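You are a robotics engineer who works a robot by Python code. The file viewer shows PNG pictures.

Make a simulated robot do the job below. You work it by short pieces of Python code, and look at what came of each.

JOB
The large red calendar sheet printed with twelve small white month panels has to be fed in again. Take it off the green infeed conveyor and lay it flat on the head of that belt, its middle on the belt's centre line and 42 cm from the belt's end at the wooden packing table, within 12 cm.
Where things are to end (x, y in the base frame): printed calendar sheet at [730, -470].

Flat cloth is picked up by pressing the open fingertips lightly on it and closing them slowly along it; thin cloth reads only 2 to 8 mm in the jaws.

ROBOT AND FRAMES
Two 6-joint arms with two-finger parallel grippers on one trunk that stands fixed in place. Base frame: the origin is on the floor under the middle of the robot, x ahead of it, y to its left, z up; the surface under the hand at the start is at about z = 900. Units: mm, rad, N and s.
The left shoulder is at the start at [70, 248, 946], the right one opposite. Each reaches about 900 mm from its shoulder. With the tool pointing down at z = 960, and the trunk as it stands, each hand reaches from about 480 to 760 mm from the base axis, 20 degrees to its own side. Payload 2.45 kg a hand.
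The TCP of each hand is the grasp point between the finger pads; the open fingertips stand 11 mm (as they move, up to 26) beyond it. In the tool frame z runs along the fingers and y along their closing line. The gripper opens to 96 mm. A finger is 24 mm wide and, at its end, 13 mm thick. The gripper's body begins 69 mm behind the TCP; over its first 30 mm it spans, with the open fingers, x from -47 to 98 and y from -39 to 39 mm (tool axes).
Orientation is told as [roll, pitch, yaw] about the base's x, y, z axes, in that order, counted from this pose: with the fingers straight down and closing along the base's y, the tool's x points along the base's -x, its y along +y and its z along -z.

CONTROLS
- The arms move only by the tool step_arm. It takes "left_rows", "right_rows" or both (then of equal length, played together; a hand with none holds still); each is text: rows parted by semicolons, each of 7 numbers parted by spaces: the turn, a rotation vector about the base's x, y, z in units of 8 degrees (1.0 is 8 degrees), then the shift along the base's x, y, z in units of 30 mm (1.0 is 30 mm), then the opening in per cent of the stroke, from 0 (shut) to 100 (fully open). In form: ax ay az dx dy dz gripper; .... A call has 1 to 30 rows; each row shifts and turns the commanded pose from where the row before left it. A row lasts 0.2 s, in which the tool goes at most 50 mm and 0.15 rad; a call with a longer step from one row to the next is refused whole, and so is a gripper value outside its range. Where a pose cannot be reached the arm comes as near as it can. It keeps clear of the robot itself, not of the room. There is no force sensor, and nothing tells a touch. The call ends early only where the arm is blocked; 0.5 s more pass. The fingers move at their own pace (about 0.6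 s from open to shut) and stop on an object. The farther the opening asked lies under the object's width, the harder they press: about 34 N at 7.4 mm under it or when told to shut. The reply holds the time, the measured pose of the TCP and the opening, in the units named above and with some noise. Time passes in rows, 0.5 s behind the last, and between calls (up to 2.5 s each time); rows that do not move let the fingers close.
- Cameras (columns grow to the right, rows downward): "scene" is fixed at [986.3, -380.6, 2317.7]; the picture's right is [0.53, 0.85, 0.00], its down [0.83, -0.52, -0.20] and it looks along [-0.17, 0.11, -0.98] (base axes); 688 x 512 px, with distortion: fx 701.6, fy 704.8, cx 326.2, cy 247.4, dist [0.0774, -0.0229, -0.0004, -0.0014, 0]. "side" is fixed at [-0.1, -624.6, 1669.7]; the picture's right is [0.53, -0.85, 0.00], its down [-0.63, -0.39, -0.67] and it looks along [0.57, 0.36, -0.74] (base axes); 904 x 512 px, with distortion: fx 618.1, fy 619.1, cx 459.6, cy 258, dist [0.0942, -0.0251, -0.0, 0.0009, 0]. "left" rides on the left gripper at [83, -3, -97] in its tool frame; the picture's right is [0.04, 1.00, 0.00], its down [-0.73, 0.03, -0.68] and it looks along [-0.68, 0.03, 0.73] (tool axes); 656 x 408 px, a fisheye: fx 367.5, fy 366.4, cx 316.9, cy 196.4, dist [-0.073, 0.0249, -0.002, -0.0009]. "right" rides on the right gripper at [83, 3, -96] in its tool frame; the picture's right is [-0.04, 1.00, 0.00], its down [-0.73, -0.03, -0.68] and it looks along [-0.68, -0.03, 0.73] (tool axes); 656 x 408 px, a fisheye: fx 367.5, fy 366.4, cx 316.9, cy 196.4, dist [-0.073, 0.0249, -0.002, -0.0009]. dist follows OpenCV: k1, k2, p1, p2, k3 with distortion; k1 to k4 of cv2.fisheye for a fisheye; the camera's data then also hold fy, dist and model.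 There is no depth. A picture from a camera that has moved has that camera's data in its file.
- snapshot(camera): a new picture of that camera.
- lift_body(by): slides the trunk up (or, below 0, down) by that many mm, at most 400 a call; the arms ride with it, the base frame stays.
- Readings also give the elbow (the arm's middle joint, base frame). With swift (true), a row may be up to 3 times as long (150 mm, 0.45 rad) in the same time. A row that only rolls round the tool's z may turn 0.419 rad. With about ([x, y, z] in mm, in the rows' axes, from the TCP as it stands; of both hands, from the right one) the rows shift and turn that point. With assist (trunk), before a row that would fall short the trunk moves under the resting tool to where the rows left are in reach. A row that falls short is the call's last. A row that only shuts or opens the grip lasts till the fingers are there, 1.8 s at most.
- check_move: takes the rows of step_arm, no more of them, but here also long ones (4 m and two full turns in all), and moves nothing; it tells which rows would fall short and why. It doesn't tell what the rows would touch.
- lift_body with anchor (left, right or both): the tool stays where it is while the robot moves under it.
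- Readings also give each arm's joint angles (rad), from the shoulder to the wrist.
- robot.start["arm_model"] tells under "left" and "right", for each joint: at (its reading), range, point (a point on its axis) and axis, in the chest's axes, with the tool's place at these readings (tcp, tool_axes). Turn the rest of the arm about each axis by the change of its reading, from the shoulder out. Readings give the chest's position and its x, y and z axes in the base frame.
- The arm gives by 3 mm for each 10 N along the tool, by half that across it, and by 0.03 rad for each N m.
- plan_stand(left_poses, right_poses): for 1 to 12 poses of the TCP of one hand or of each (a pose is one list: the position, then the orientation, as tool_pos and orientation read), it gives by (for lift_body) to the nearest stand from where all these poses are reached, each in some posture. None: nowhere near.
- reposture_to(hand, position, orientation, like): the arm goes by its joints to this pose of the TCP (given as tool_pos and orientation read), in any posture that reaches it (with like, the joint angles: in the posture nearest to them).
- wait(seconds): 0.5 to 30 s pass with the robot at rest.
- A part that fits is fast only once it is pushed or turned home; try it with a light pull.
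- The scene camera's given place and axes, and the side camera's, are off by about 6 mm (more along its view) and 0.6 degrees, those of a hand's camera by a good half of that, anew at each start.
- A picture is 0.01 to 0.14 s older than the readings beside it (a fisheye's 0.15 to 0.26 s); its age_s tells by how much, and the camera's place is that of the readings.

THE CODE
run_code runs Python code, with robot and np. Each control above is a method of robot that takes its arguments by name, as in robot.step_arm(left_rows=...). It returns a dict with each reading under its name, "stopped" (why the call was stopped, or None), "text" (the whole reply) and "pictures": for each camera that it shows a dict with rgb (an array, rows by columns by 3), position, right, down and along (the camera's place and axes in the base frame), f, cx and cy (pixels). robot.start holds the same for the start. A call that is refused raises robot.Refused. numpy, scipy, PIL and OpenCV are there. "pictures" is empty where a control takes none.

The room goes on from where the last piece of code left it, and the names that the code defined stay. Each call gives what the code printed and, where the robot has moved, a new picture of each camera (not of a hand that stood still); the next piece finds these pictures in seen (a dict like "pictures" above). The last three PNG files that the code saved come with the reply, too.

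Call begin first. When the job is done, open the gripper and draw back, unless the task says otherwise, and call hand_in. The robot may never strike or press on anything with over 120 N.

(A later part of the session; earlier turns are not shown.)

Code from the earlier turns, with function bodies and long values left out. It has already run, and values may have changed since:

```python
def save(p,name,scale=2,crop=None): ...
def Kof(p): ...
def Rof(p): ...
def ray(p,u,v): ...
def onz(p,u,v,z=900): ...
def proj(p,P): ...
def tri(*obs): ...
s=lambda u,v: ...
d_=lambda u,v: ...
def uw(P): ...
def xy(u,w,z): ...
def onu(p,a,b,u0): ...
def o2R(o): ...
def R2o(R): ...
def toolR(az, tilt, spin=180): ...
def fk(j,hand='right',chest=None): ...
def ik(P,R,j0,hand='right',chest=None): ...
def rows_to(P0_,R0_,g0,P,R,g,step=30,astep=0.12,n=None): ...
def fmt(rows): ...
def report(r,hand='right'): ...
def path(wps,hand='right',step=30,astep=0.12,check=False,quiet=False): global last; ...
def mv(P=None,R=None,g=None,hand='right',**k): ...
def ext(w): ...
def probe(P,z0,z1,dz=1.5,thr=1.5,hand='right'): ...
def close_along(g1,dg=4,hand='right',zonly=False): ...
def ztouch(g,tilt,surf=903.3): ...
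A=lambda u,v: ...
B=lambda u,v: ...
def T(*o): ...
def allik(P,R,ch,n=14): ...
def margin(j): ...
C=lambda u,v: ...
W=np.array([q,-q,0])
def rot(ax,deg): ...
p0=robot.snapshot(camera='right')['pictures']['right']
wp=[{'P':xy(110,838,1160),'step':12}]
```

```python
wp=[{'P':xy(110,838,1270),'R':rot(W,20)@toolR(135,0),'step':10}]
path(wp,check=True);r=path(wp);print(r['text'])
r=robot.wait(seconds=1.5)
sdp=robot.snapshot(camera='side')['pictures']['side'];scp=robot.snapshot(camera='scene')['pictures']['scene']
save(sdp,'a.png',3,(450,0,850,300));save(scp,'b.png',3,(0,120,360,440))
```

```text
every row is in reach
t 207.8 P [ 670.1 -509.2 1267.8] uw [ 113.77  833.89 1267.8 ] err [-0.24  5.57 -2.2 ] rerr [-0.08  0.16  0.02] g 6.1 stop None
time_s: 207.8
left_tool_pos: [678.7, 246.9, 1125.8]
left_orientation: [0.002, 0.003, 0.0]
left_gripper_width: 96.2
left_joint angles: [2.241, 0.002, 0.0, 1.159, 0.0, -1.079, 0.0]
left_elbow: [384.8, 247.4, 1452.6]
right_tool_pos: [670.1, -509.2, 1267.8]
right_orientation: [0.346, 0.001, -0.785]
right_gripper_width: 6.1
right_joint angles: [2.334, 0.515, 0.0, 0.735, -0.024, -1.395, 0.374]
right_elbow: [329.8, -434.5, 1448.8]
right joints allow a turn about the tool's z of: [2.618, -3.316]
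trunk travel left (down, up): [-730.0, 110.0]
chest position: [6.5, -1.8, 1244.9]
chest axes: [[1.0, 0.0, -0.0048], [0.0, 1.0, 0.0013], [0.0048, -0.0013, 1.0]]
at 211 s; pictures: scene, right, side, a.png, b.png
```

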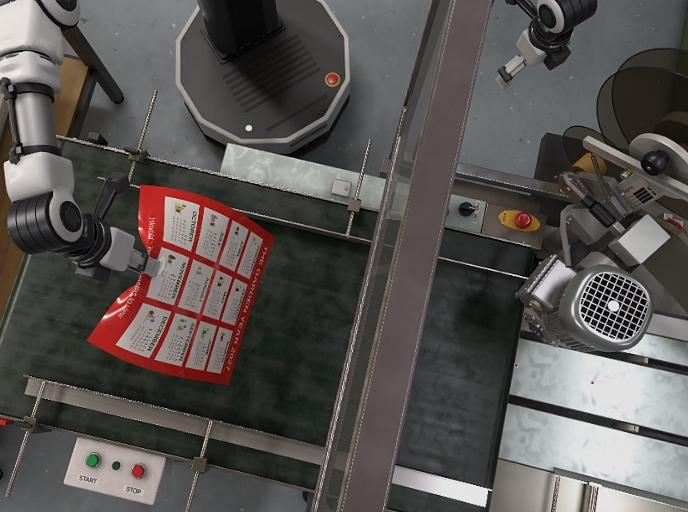

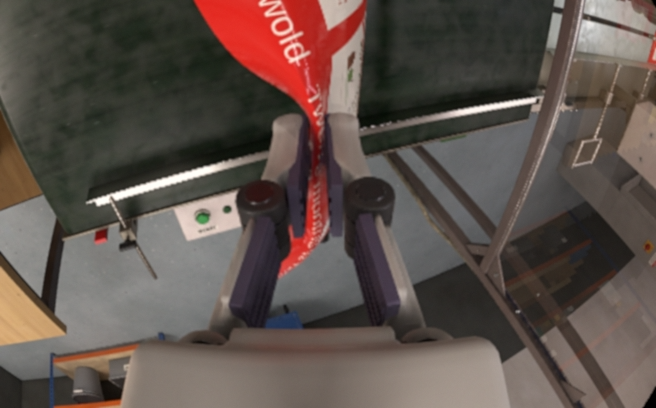

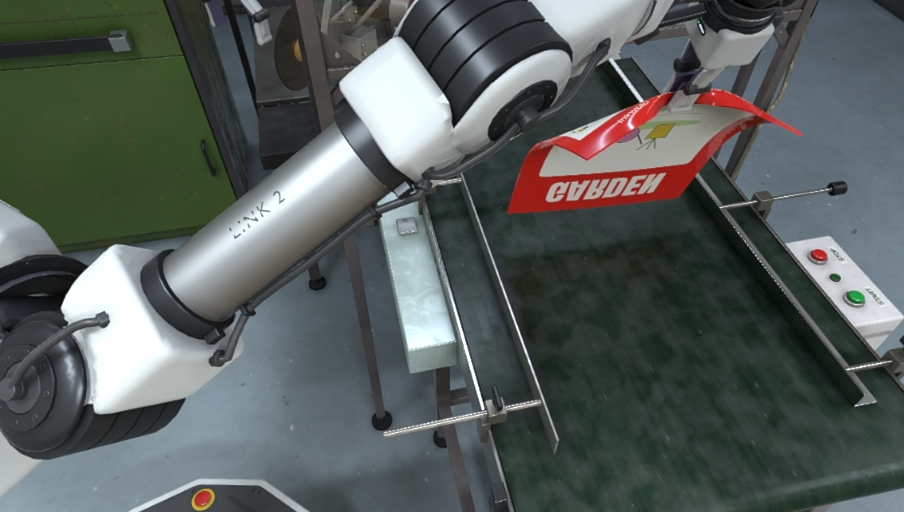

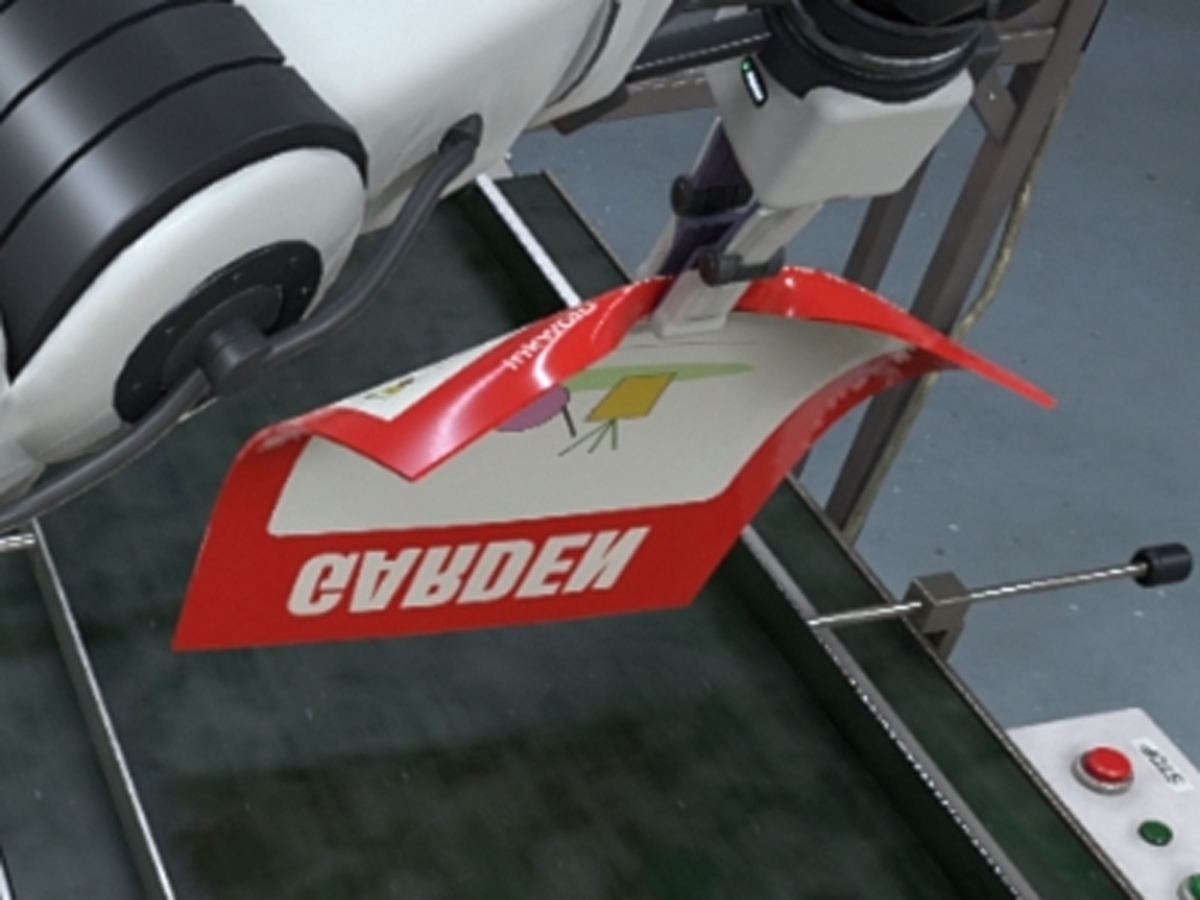

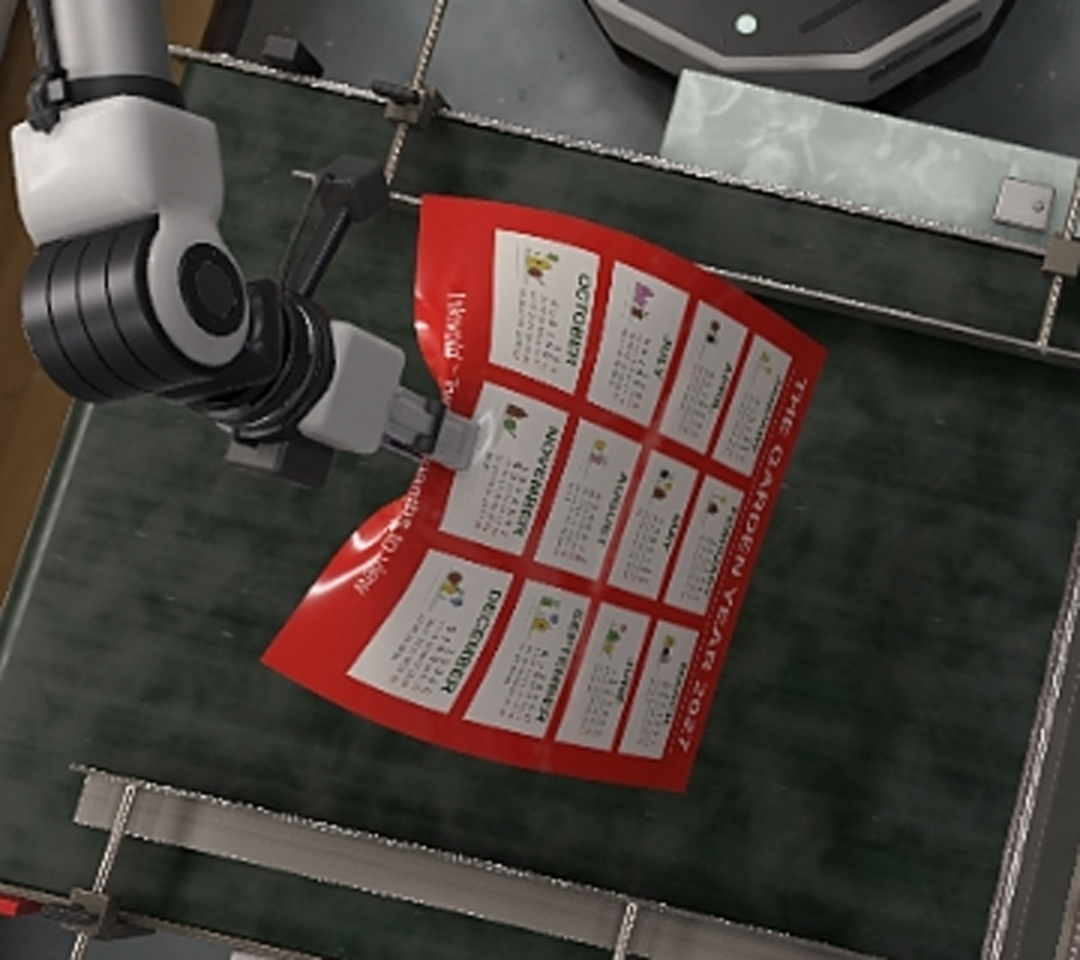

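```python
a3=lambda u,v:(sdp,450+(u+.5)/3-.5,(v+.5)/3-.5);b3=lambda u,v:(scp,(u+.5)/3-.5,120+(v+.5)/3-.5)
print(T(a3(173,650),b3(827,351)),T(a3(692,604),b3(685,792)))
wp=[{'P':xy(140,843,1205),'step':10}]
path(wp,check=True);r=path(wp)
sdp=robot.snapshot(camera='side')['pictures']['side'];save(sdp,'a.png',3,(450,0,850,300))
```

```text
(array([263.74, 690.97, 952.34]), [5.9, 5.9]) (array([243.87, 990.3 , 942.67]), [4.1, 4.1])
every row is in reach
t 216.7 P [ 694.7 -491.9 1203.4] uw [ 143.4   839.05 1203.4 ] err [-0.39  5.2  -1.6 ] rerr [-0.08  0.    0.08] g 6.1 stop None
at 218 s; pictures: scene, right, side, a.png
```

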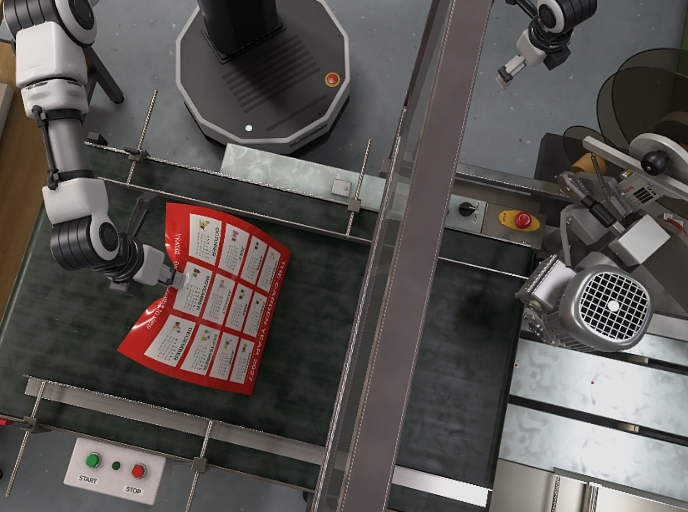

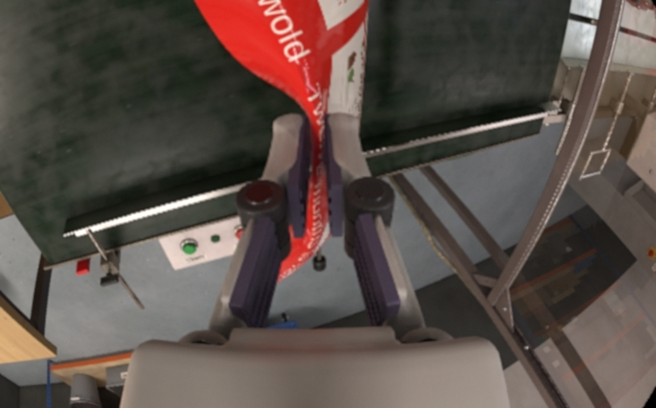

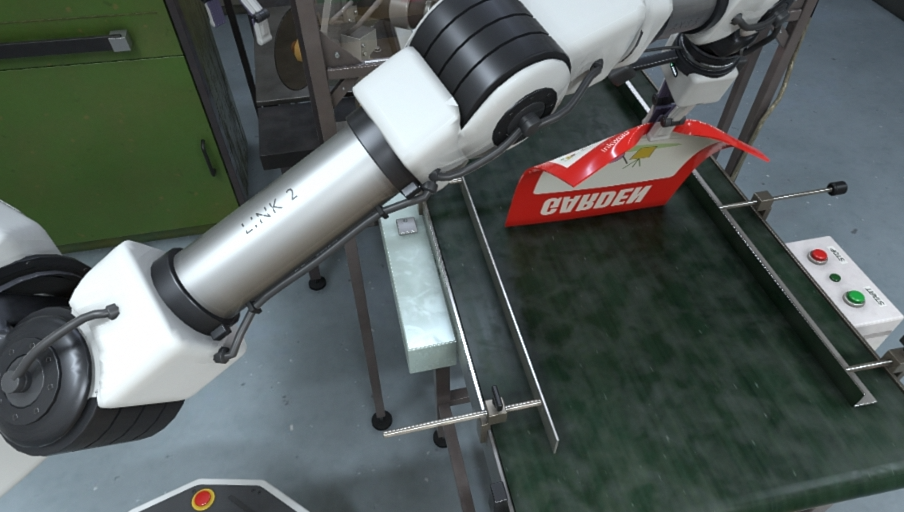

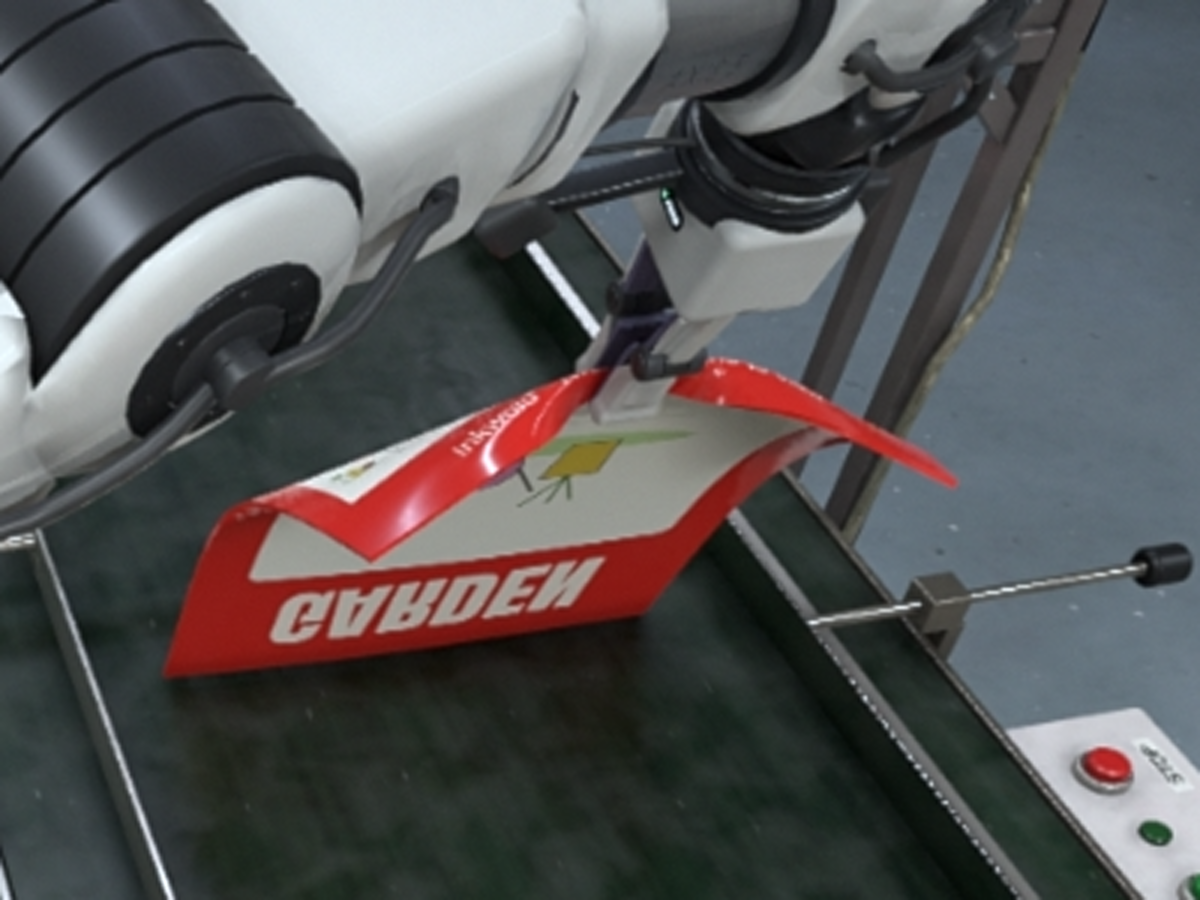

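```python
R28=rot(W,28)@toolR(135,0)
wp=[{'P':xy(140,843,1240),'step':10},{'P':xy(205,845,1240),'R':R28,'step':8},{'n':3},{'P':xy(205,848,1208),'step':6},{'P':xy(140,848,1168),'step':8}]
path(wp,check=True)
r=path(wp)
sdp=robot.snapshot(camera='side')['pictures']['side'];save(sdp,'a.png',3,(450,0,850,300))
```

```text
every row is in reach
t 229.8 P [ 697.5 -497.  1168.6] uw [ 141.77  844.64 1168.6 ] err [-1.12  3.63  0.6 ] rerr [ 0.05 -0.13  0.08] g 6.3 stop None
at 231 s; pictures: scene, right, side, a.png
```

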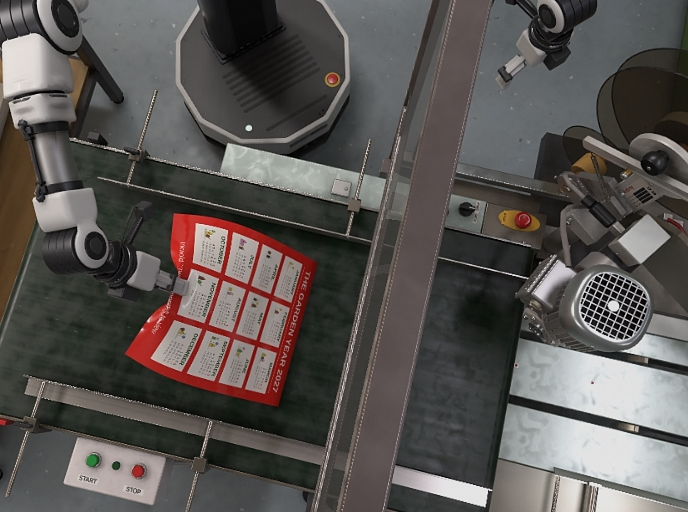

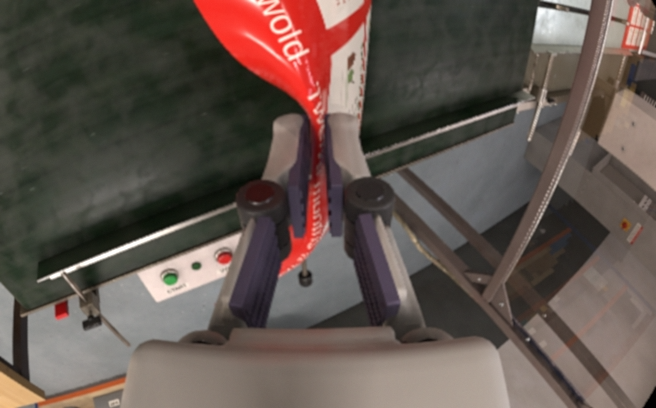

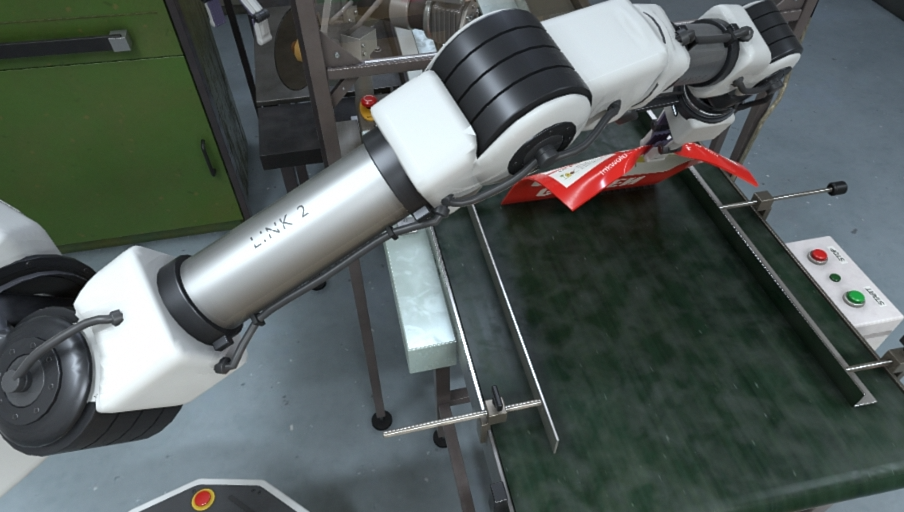

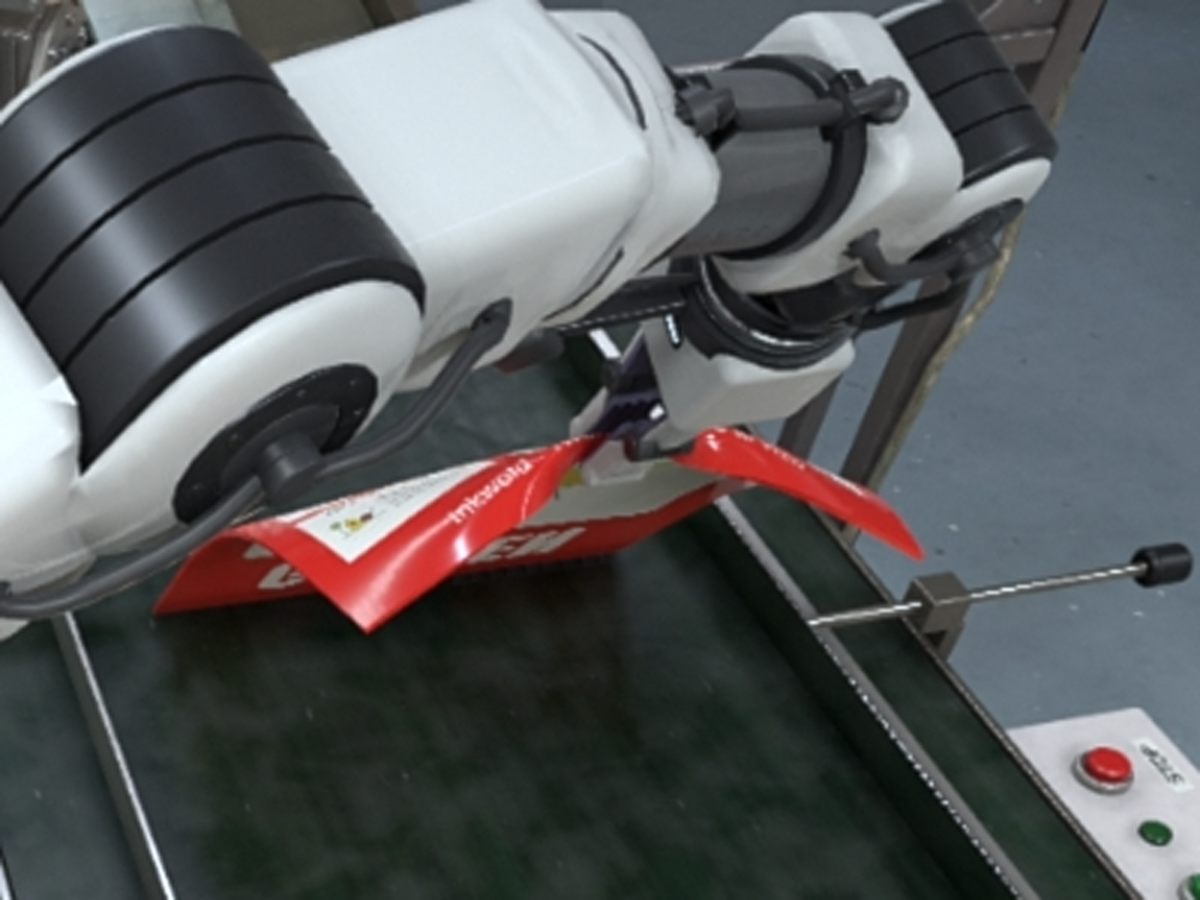

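```python
wp=[{'P':xy(70,848,1095),'R':rot(W,14)@toolR(135,0),'step':9},{'P':xy(45,848,1010),'R':rot(W,6)@toolR(135,0),'step':9}]
path(wp,check=True)
r=path(wp)
sdp=robot.snapshot(camera='side')['pictures']['side'];save(sdp,'a.png',3,(450,100,850,400))
```

```text
every row is in reach
t 239.2 P [ 632.6 -563.3 1010.1] uw [  49.    845.63 1010.1 ] err [1.15 4.51 0.1 ] rerr [ 0.09 -0.09  0.08] g 5.9 stop None
at 240 s; pictures: scene, right, side, a.png
```

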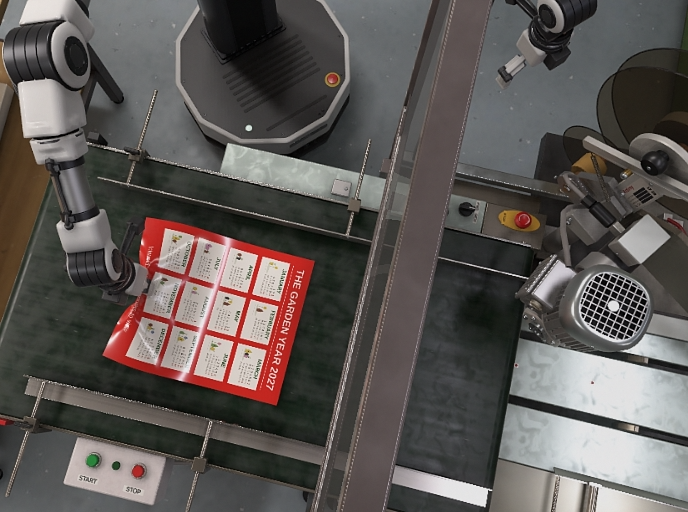

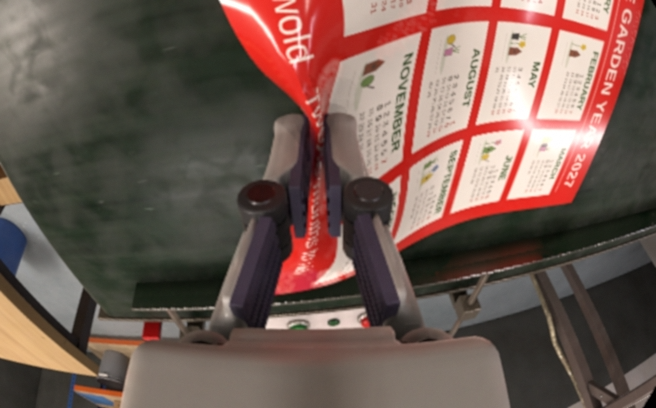

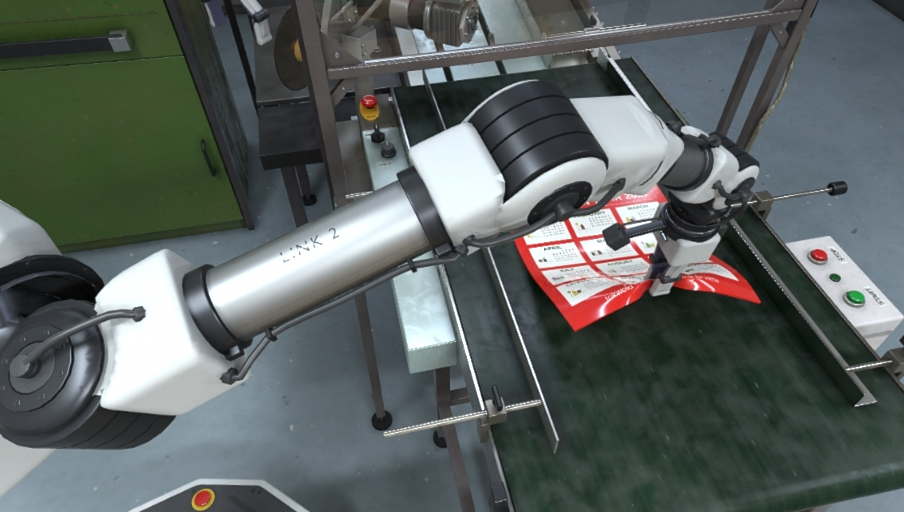

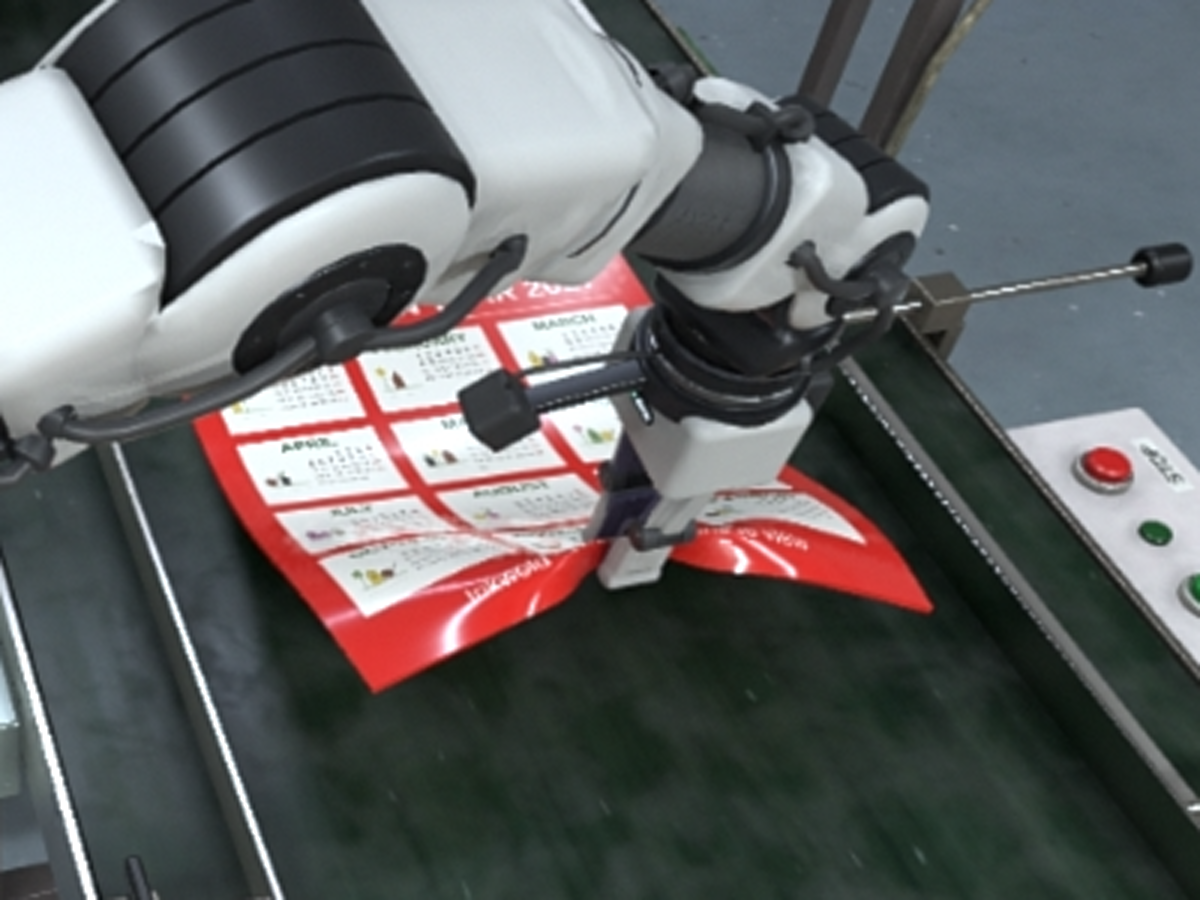

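```python
Rl=rot([0,0,1],2.5)@rot(W,2)@toolR(135,0)
r=path([{'P':xy(46,846,934),'R':Rl,'step':7}])
r=path([{'P':xy(46,846,935),'g':20,'n':3},{'P':xy(46,846,932),'g':60,'n':6},{'P':xy(44,846,926),'g':100,'n':6}])
p=robot.snapshot(camera='right')['pictures']['right'];save(p,'a.png',2)
r=path([{'P':xy(40,846,960),'step':6},{'P':xy(20,835,1030),'step':15}])
```

```text
t 246.2 P [ 631.6 -563.4  933.8] uw [ 48.22 844.99 933.8 ] err [ 0.86  2.29 -0.2 ] rerr [ 0.14 -0.28 -0.13] g 5.9 stop None
t 251.1 P [ 630.3 -563.1  925.4] uw [ 47.52 843.86 925.4 ] err [ 0.97  4.   -0.6 ] rerr [ 0.21 -0.04  0.04] g 95.9 stop None
t 253.8 P [ 604.8 -570.9 1030.4] uw [  23.97  831.35 1030.4 ] err [0.22 5.39 0.4 ] rerr [ 0.17 -0.08  0.04] g 95.9 stop None
at 254 s; pictures: scene, right, side, a.png
```

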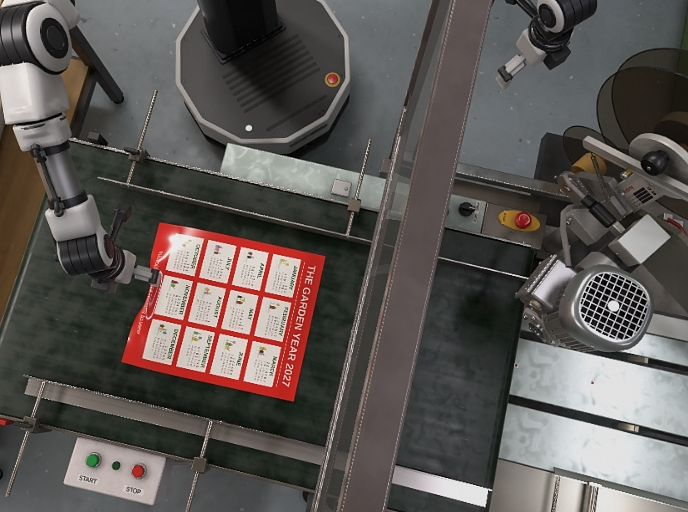

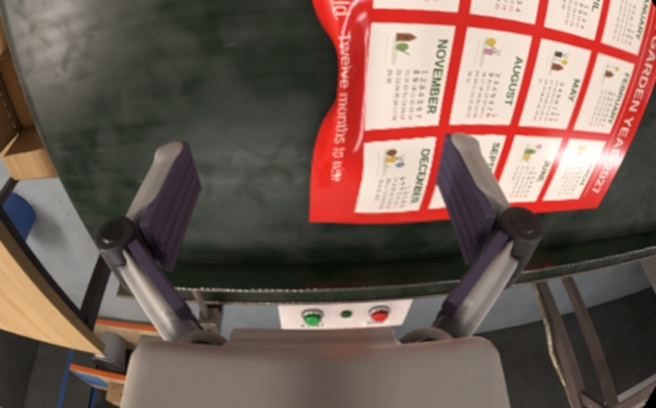

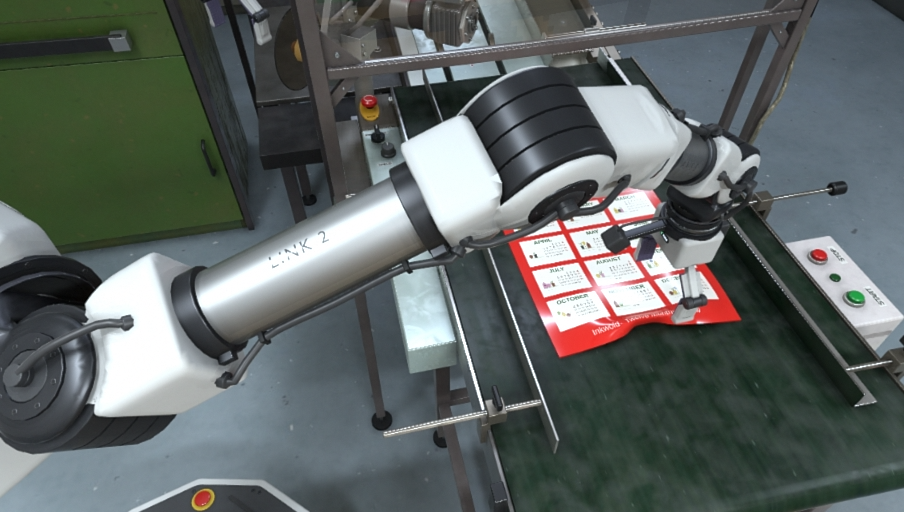

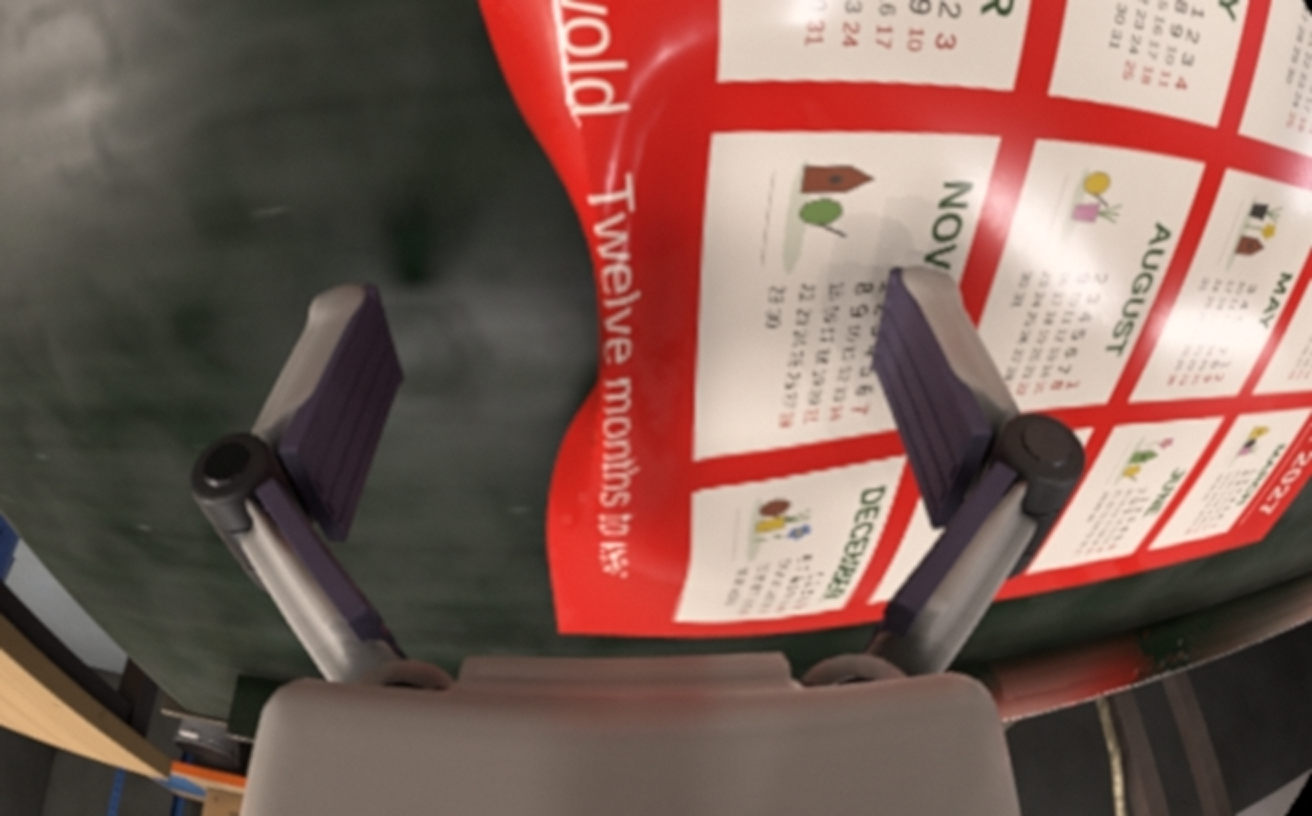

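```python
wp=[{'P':xy(-30,845,1020),'R':toolR(180,0)},{'P':xy(-40,845,960),'R':toolR(225,0)}]
path(wp,check=True);r=path(wp);print(r['right_joint angles'])
pD=robot.snapshot(camera='right')['pictures']['right'];save(pD,'a.png',2.5)
r=mv(xy(0,845,1010))
pE=robot.snapshot(camera='right')['pictures']['right'];save(pE,'b.png',2.5)
```

```text
every row is in reach
t 257.3 P [ 569.3 -621.   959.5] uw [-36.56 841.67 959.5 ] err [ 0.08  4.79 -0.5 ] rerr [ 0.28 -0.2   0.09] g 95.9 stop None
[2.039, 0.742, 0.0, 1.073, -0.394, -0.888, -1.218]
t 258.6 P [ 598.9 -595.2 1009.2] uw [   2.62  844.36 1009.2 ] err [ 1.39  2.31 -0.8 ] rerr [ 0.32 -0.16  0.03] g 95.9 stop None
at 259 s; pictures: scene, right, side, a.png, b.png
```

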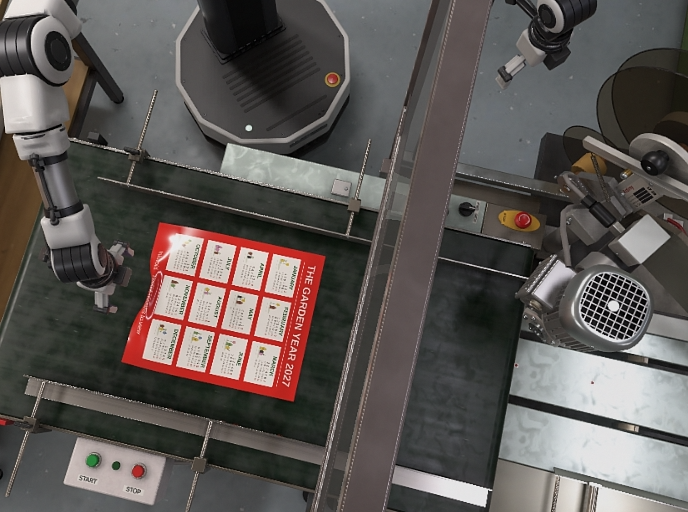

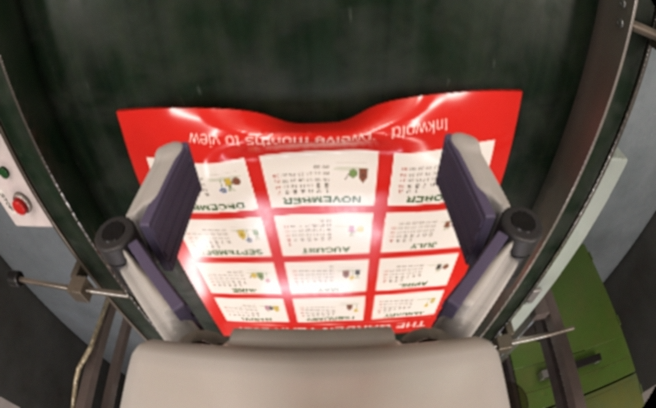

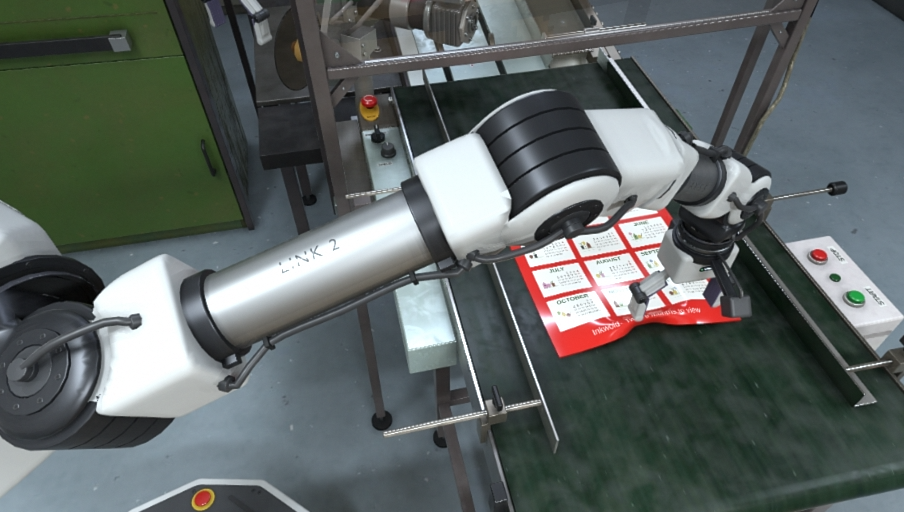

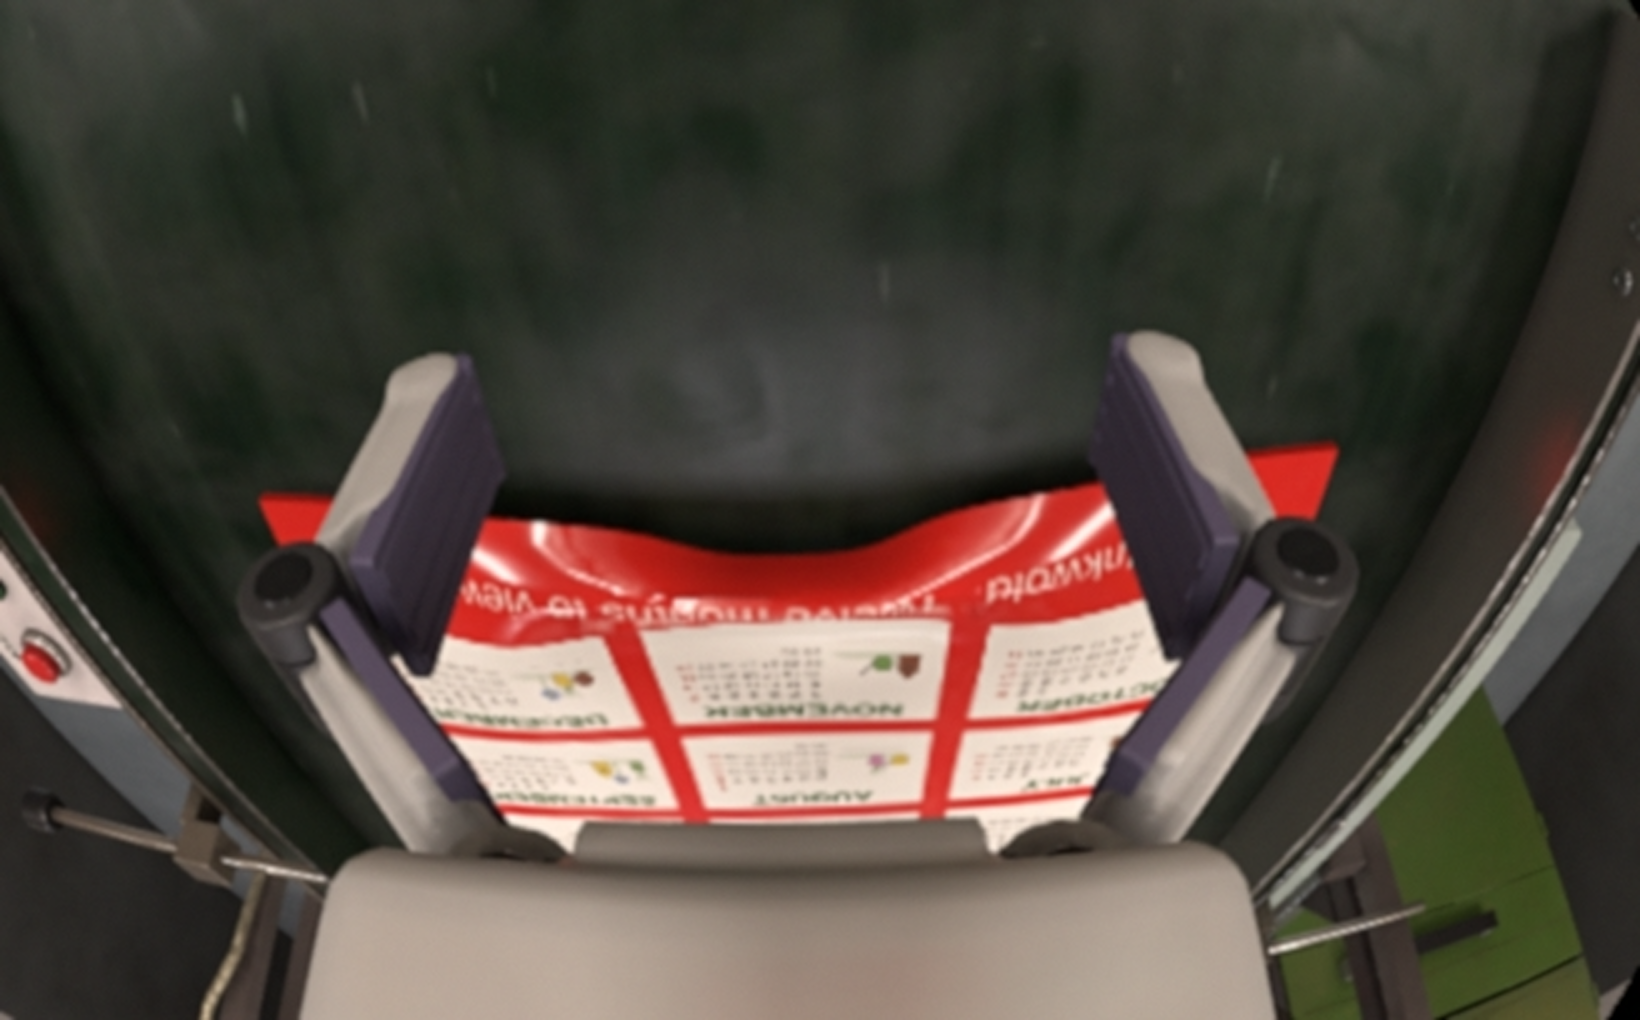

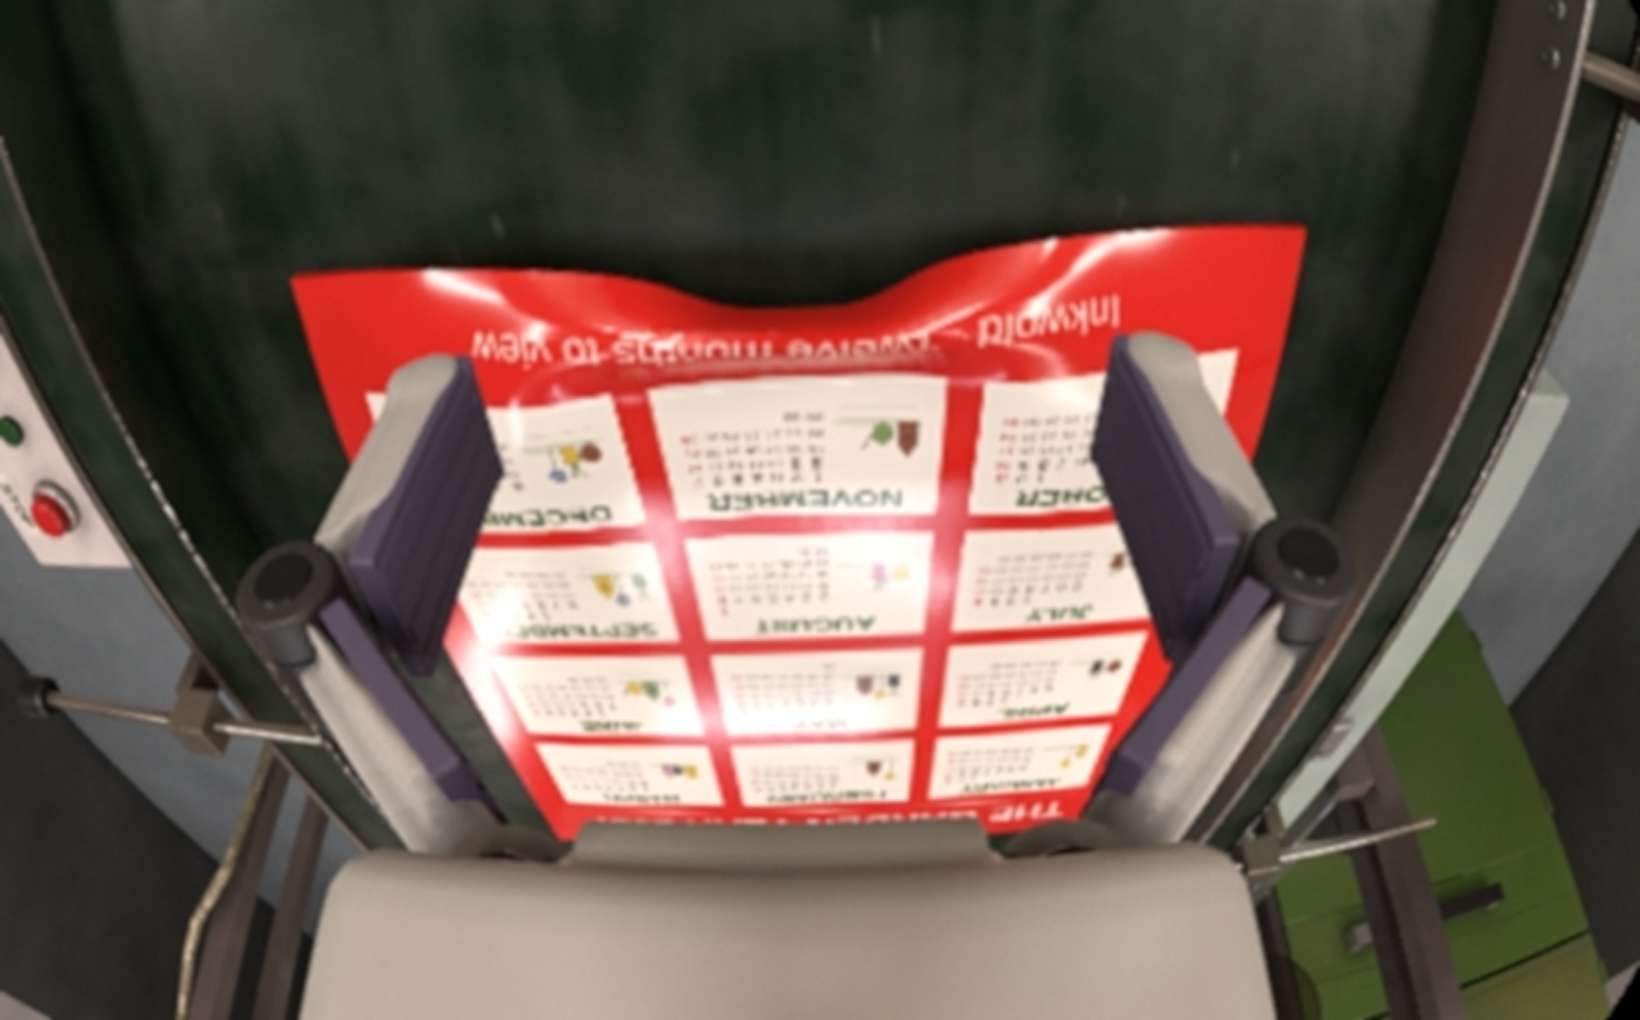

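```python
D=lambda u,v:(pD,(u+.5)/2.5-.5,(v+.5)/2.5-.5);E=lambda u,v:(pE,(u+.5)/2.5-.5,(v+.5)/2.5-.5)
for n,a,b in [('cornerL',(260,496),(291,277)),('cornerR',(1338,446),(1306,228)),('edge mid',(790,552),(785,306)),('nov TL',(638,628),(648,390)),('nov TR',(950,620),(947,378)),
  ('nov BL',(672,725),(679,521)),('T of Twelve',(925,605),(925,352)),('m',(790,606),(790,348)),('d',(990,592),(980,330)),('t',(575,610),(575,350))]:
    print(n,T(D(*a),E(*b)))
save(pD,'a.png',6,(190,180,460,300));save(pE,'b.png',6,(190,80,460,200))
```

```text
cornerL (array([ 20.21, 987.23, 901.36]), [0.6, 0.6])
cornerR (array([ 18.26, 698.01, 896.39]), [0.5, 0.5])
edge mid (array([ 42.36, 845.89, 903.64]), [0.4, 0.4])
nov TL (array([ 62.47, 884.81, 910.66]), [0.9, 0.9])
nov TR (array([ 60.8 , 804.94, 911.99]), [0.7, 0.7])
nov BL (array([116.49, 883.68, 906.33]), [1.2, 1.2])
T of Twelve (array([ 49.49, 812.21, 916.06]), [1.0, 1.0])
m (array([ 46.14, 845.39, 917.69]), [0.3, 0.3])
d (array([ 39.68, 798.84, 921.09]), [0.3, 0.3])
t (array([ 40.07, 896.81, 923.06]), [1.0, 1.0])
at 259 s; pictures: a.png, b.png
```

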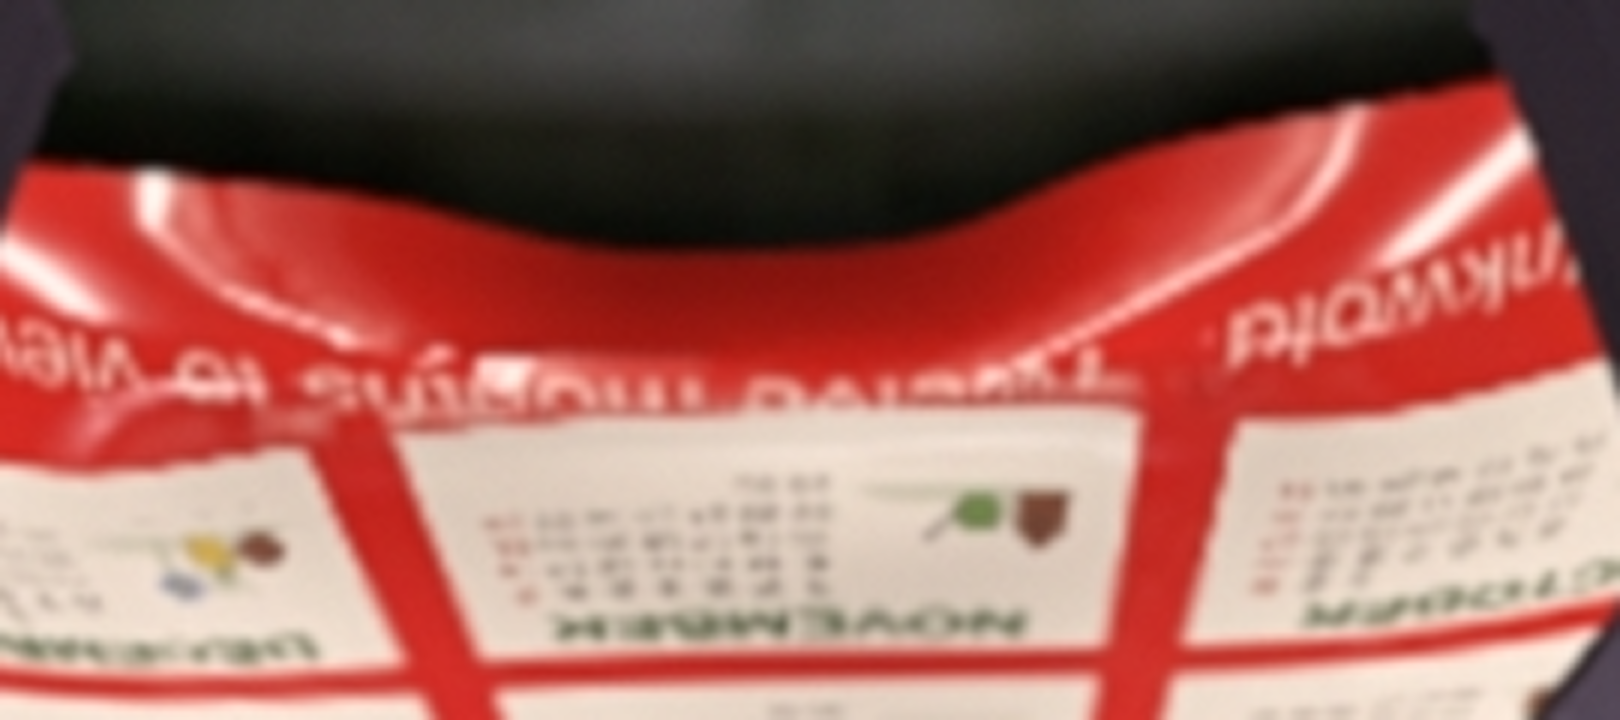

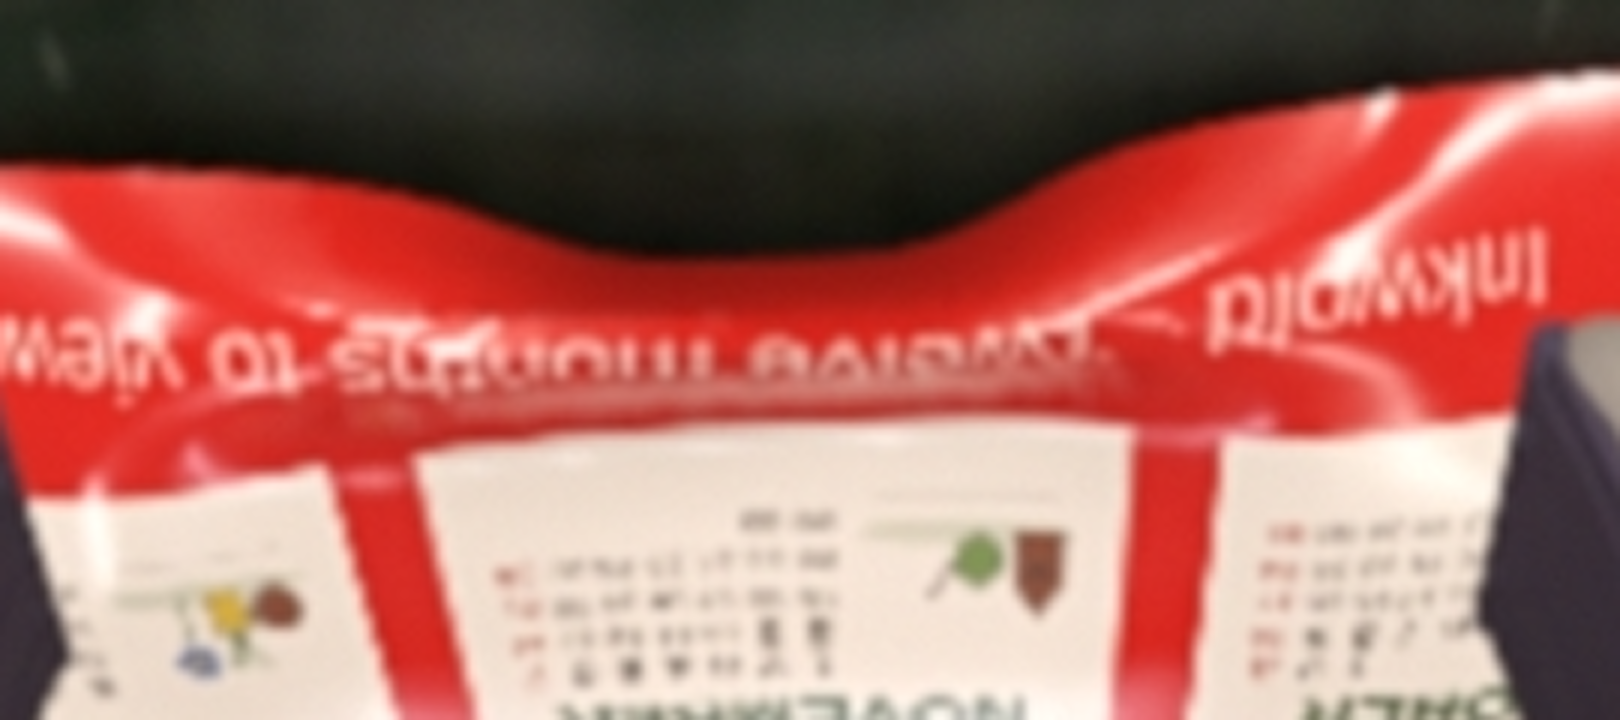

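```python
g=15;e=ext(g*.96)
wp=[{'P':xy(48,848,930+e),'g':g,'step':15},{'P':xy(50,848,920+e),'step':4},{'P':xy(68,848,912+e),'step':3}]
r=path(wp)
p=robot.snapshot(camera='right')['pictures']['right'];save(p,'a.png',2)
r=path([{'P':xy(90,848,902+e),'step':3}])
p=robot.snapshot(camera='right')['pictures']['right'];save(p,'b.png',2)
```

```text
t 261.8 P [ 646.2 -550.   941.8] uw [ 68.02 845.84 941.8 ] err [-1.51  1.54  3.81] rerr [-0.    0.32  0.15] g 14.9 stop None
t 264.1 P [ 664.6 -533.2  928.9] uw [ 92.91 846.97 928.9 ] err [1.33 2.79 0.91] rerr [ 0.12  0.04 -0.02] g 14.9 stop None
at 264 s; pictures: scene, right, side, a.png, b.png
```

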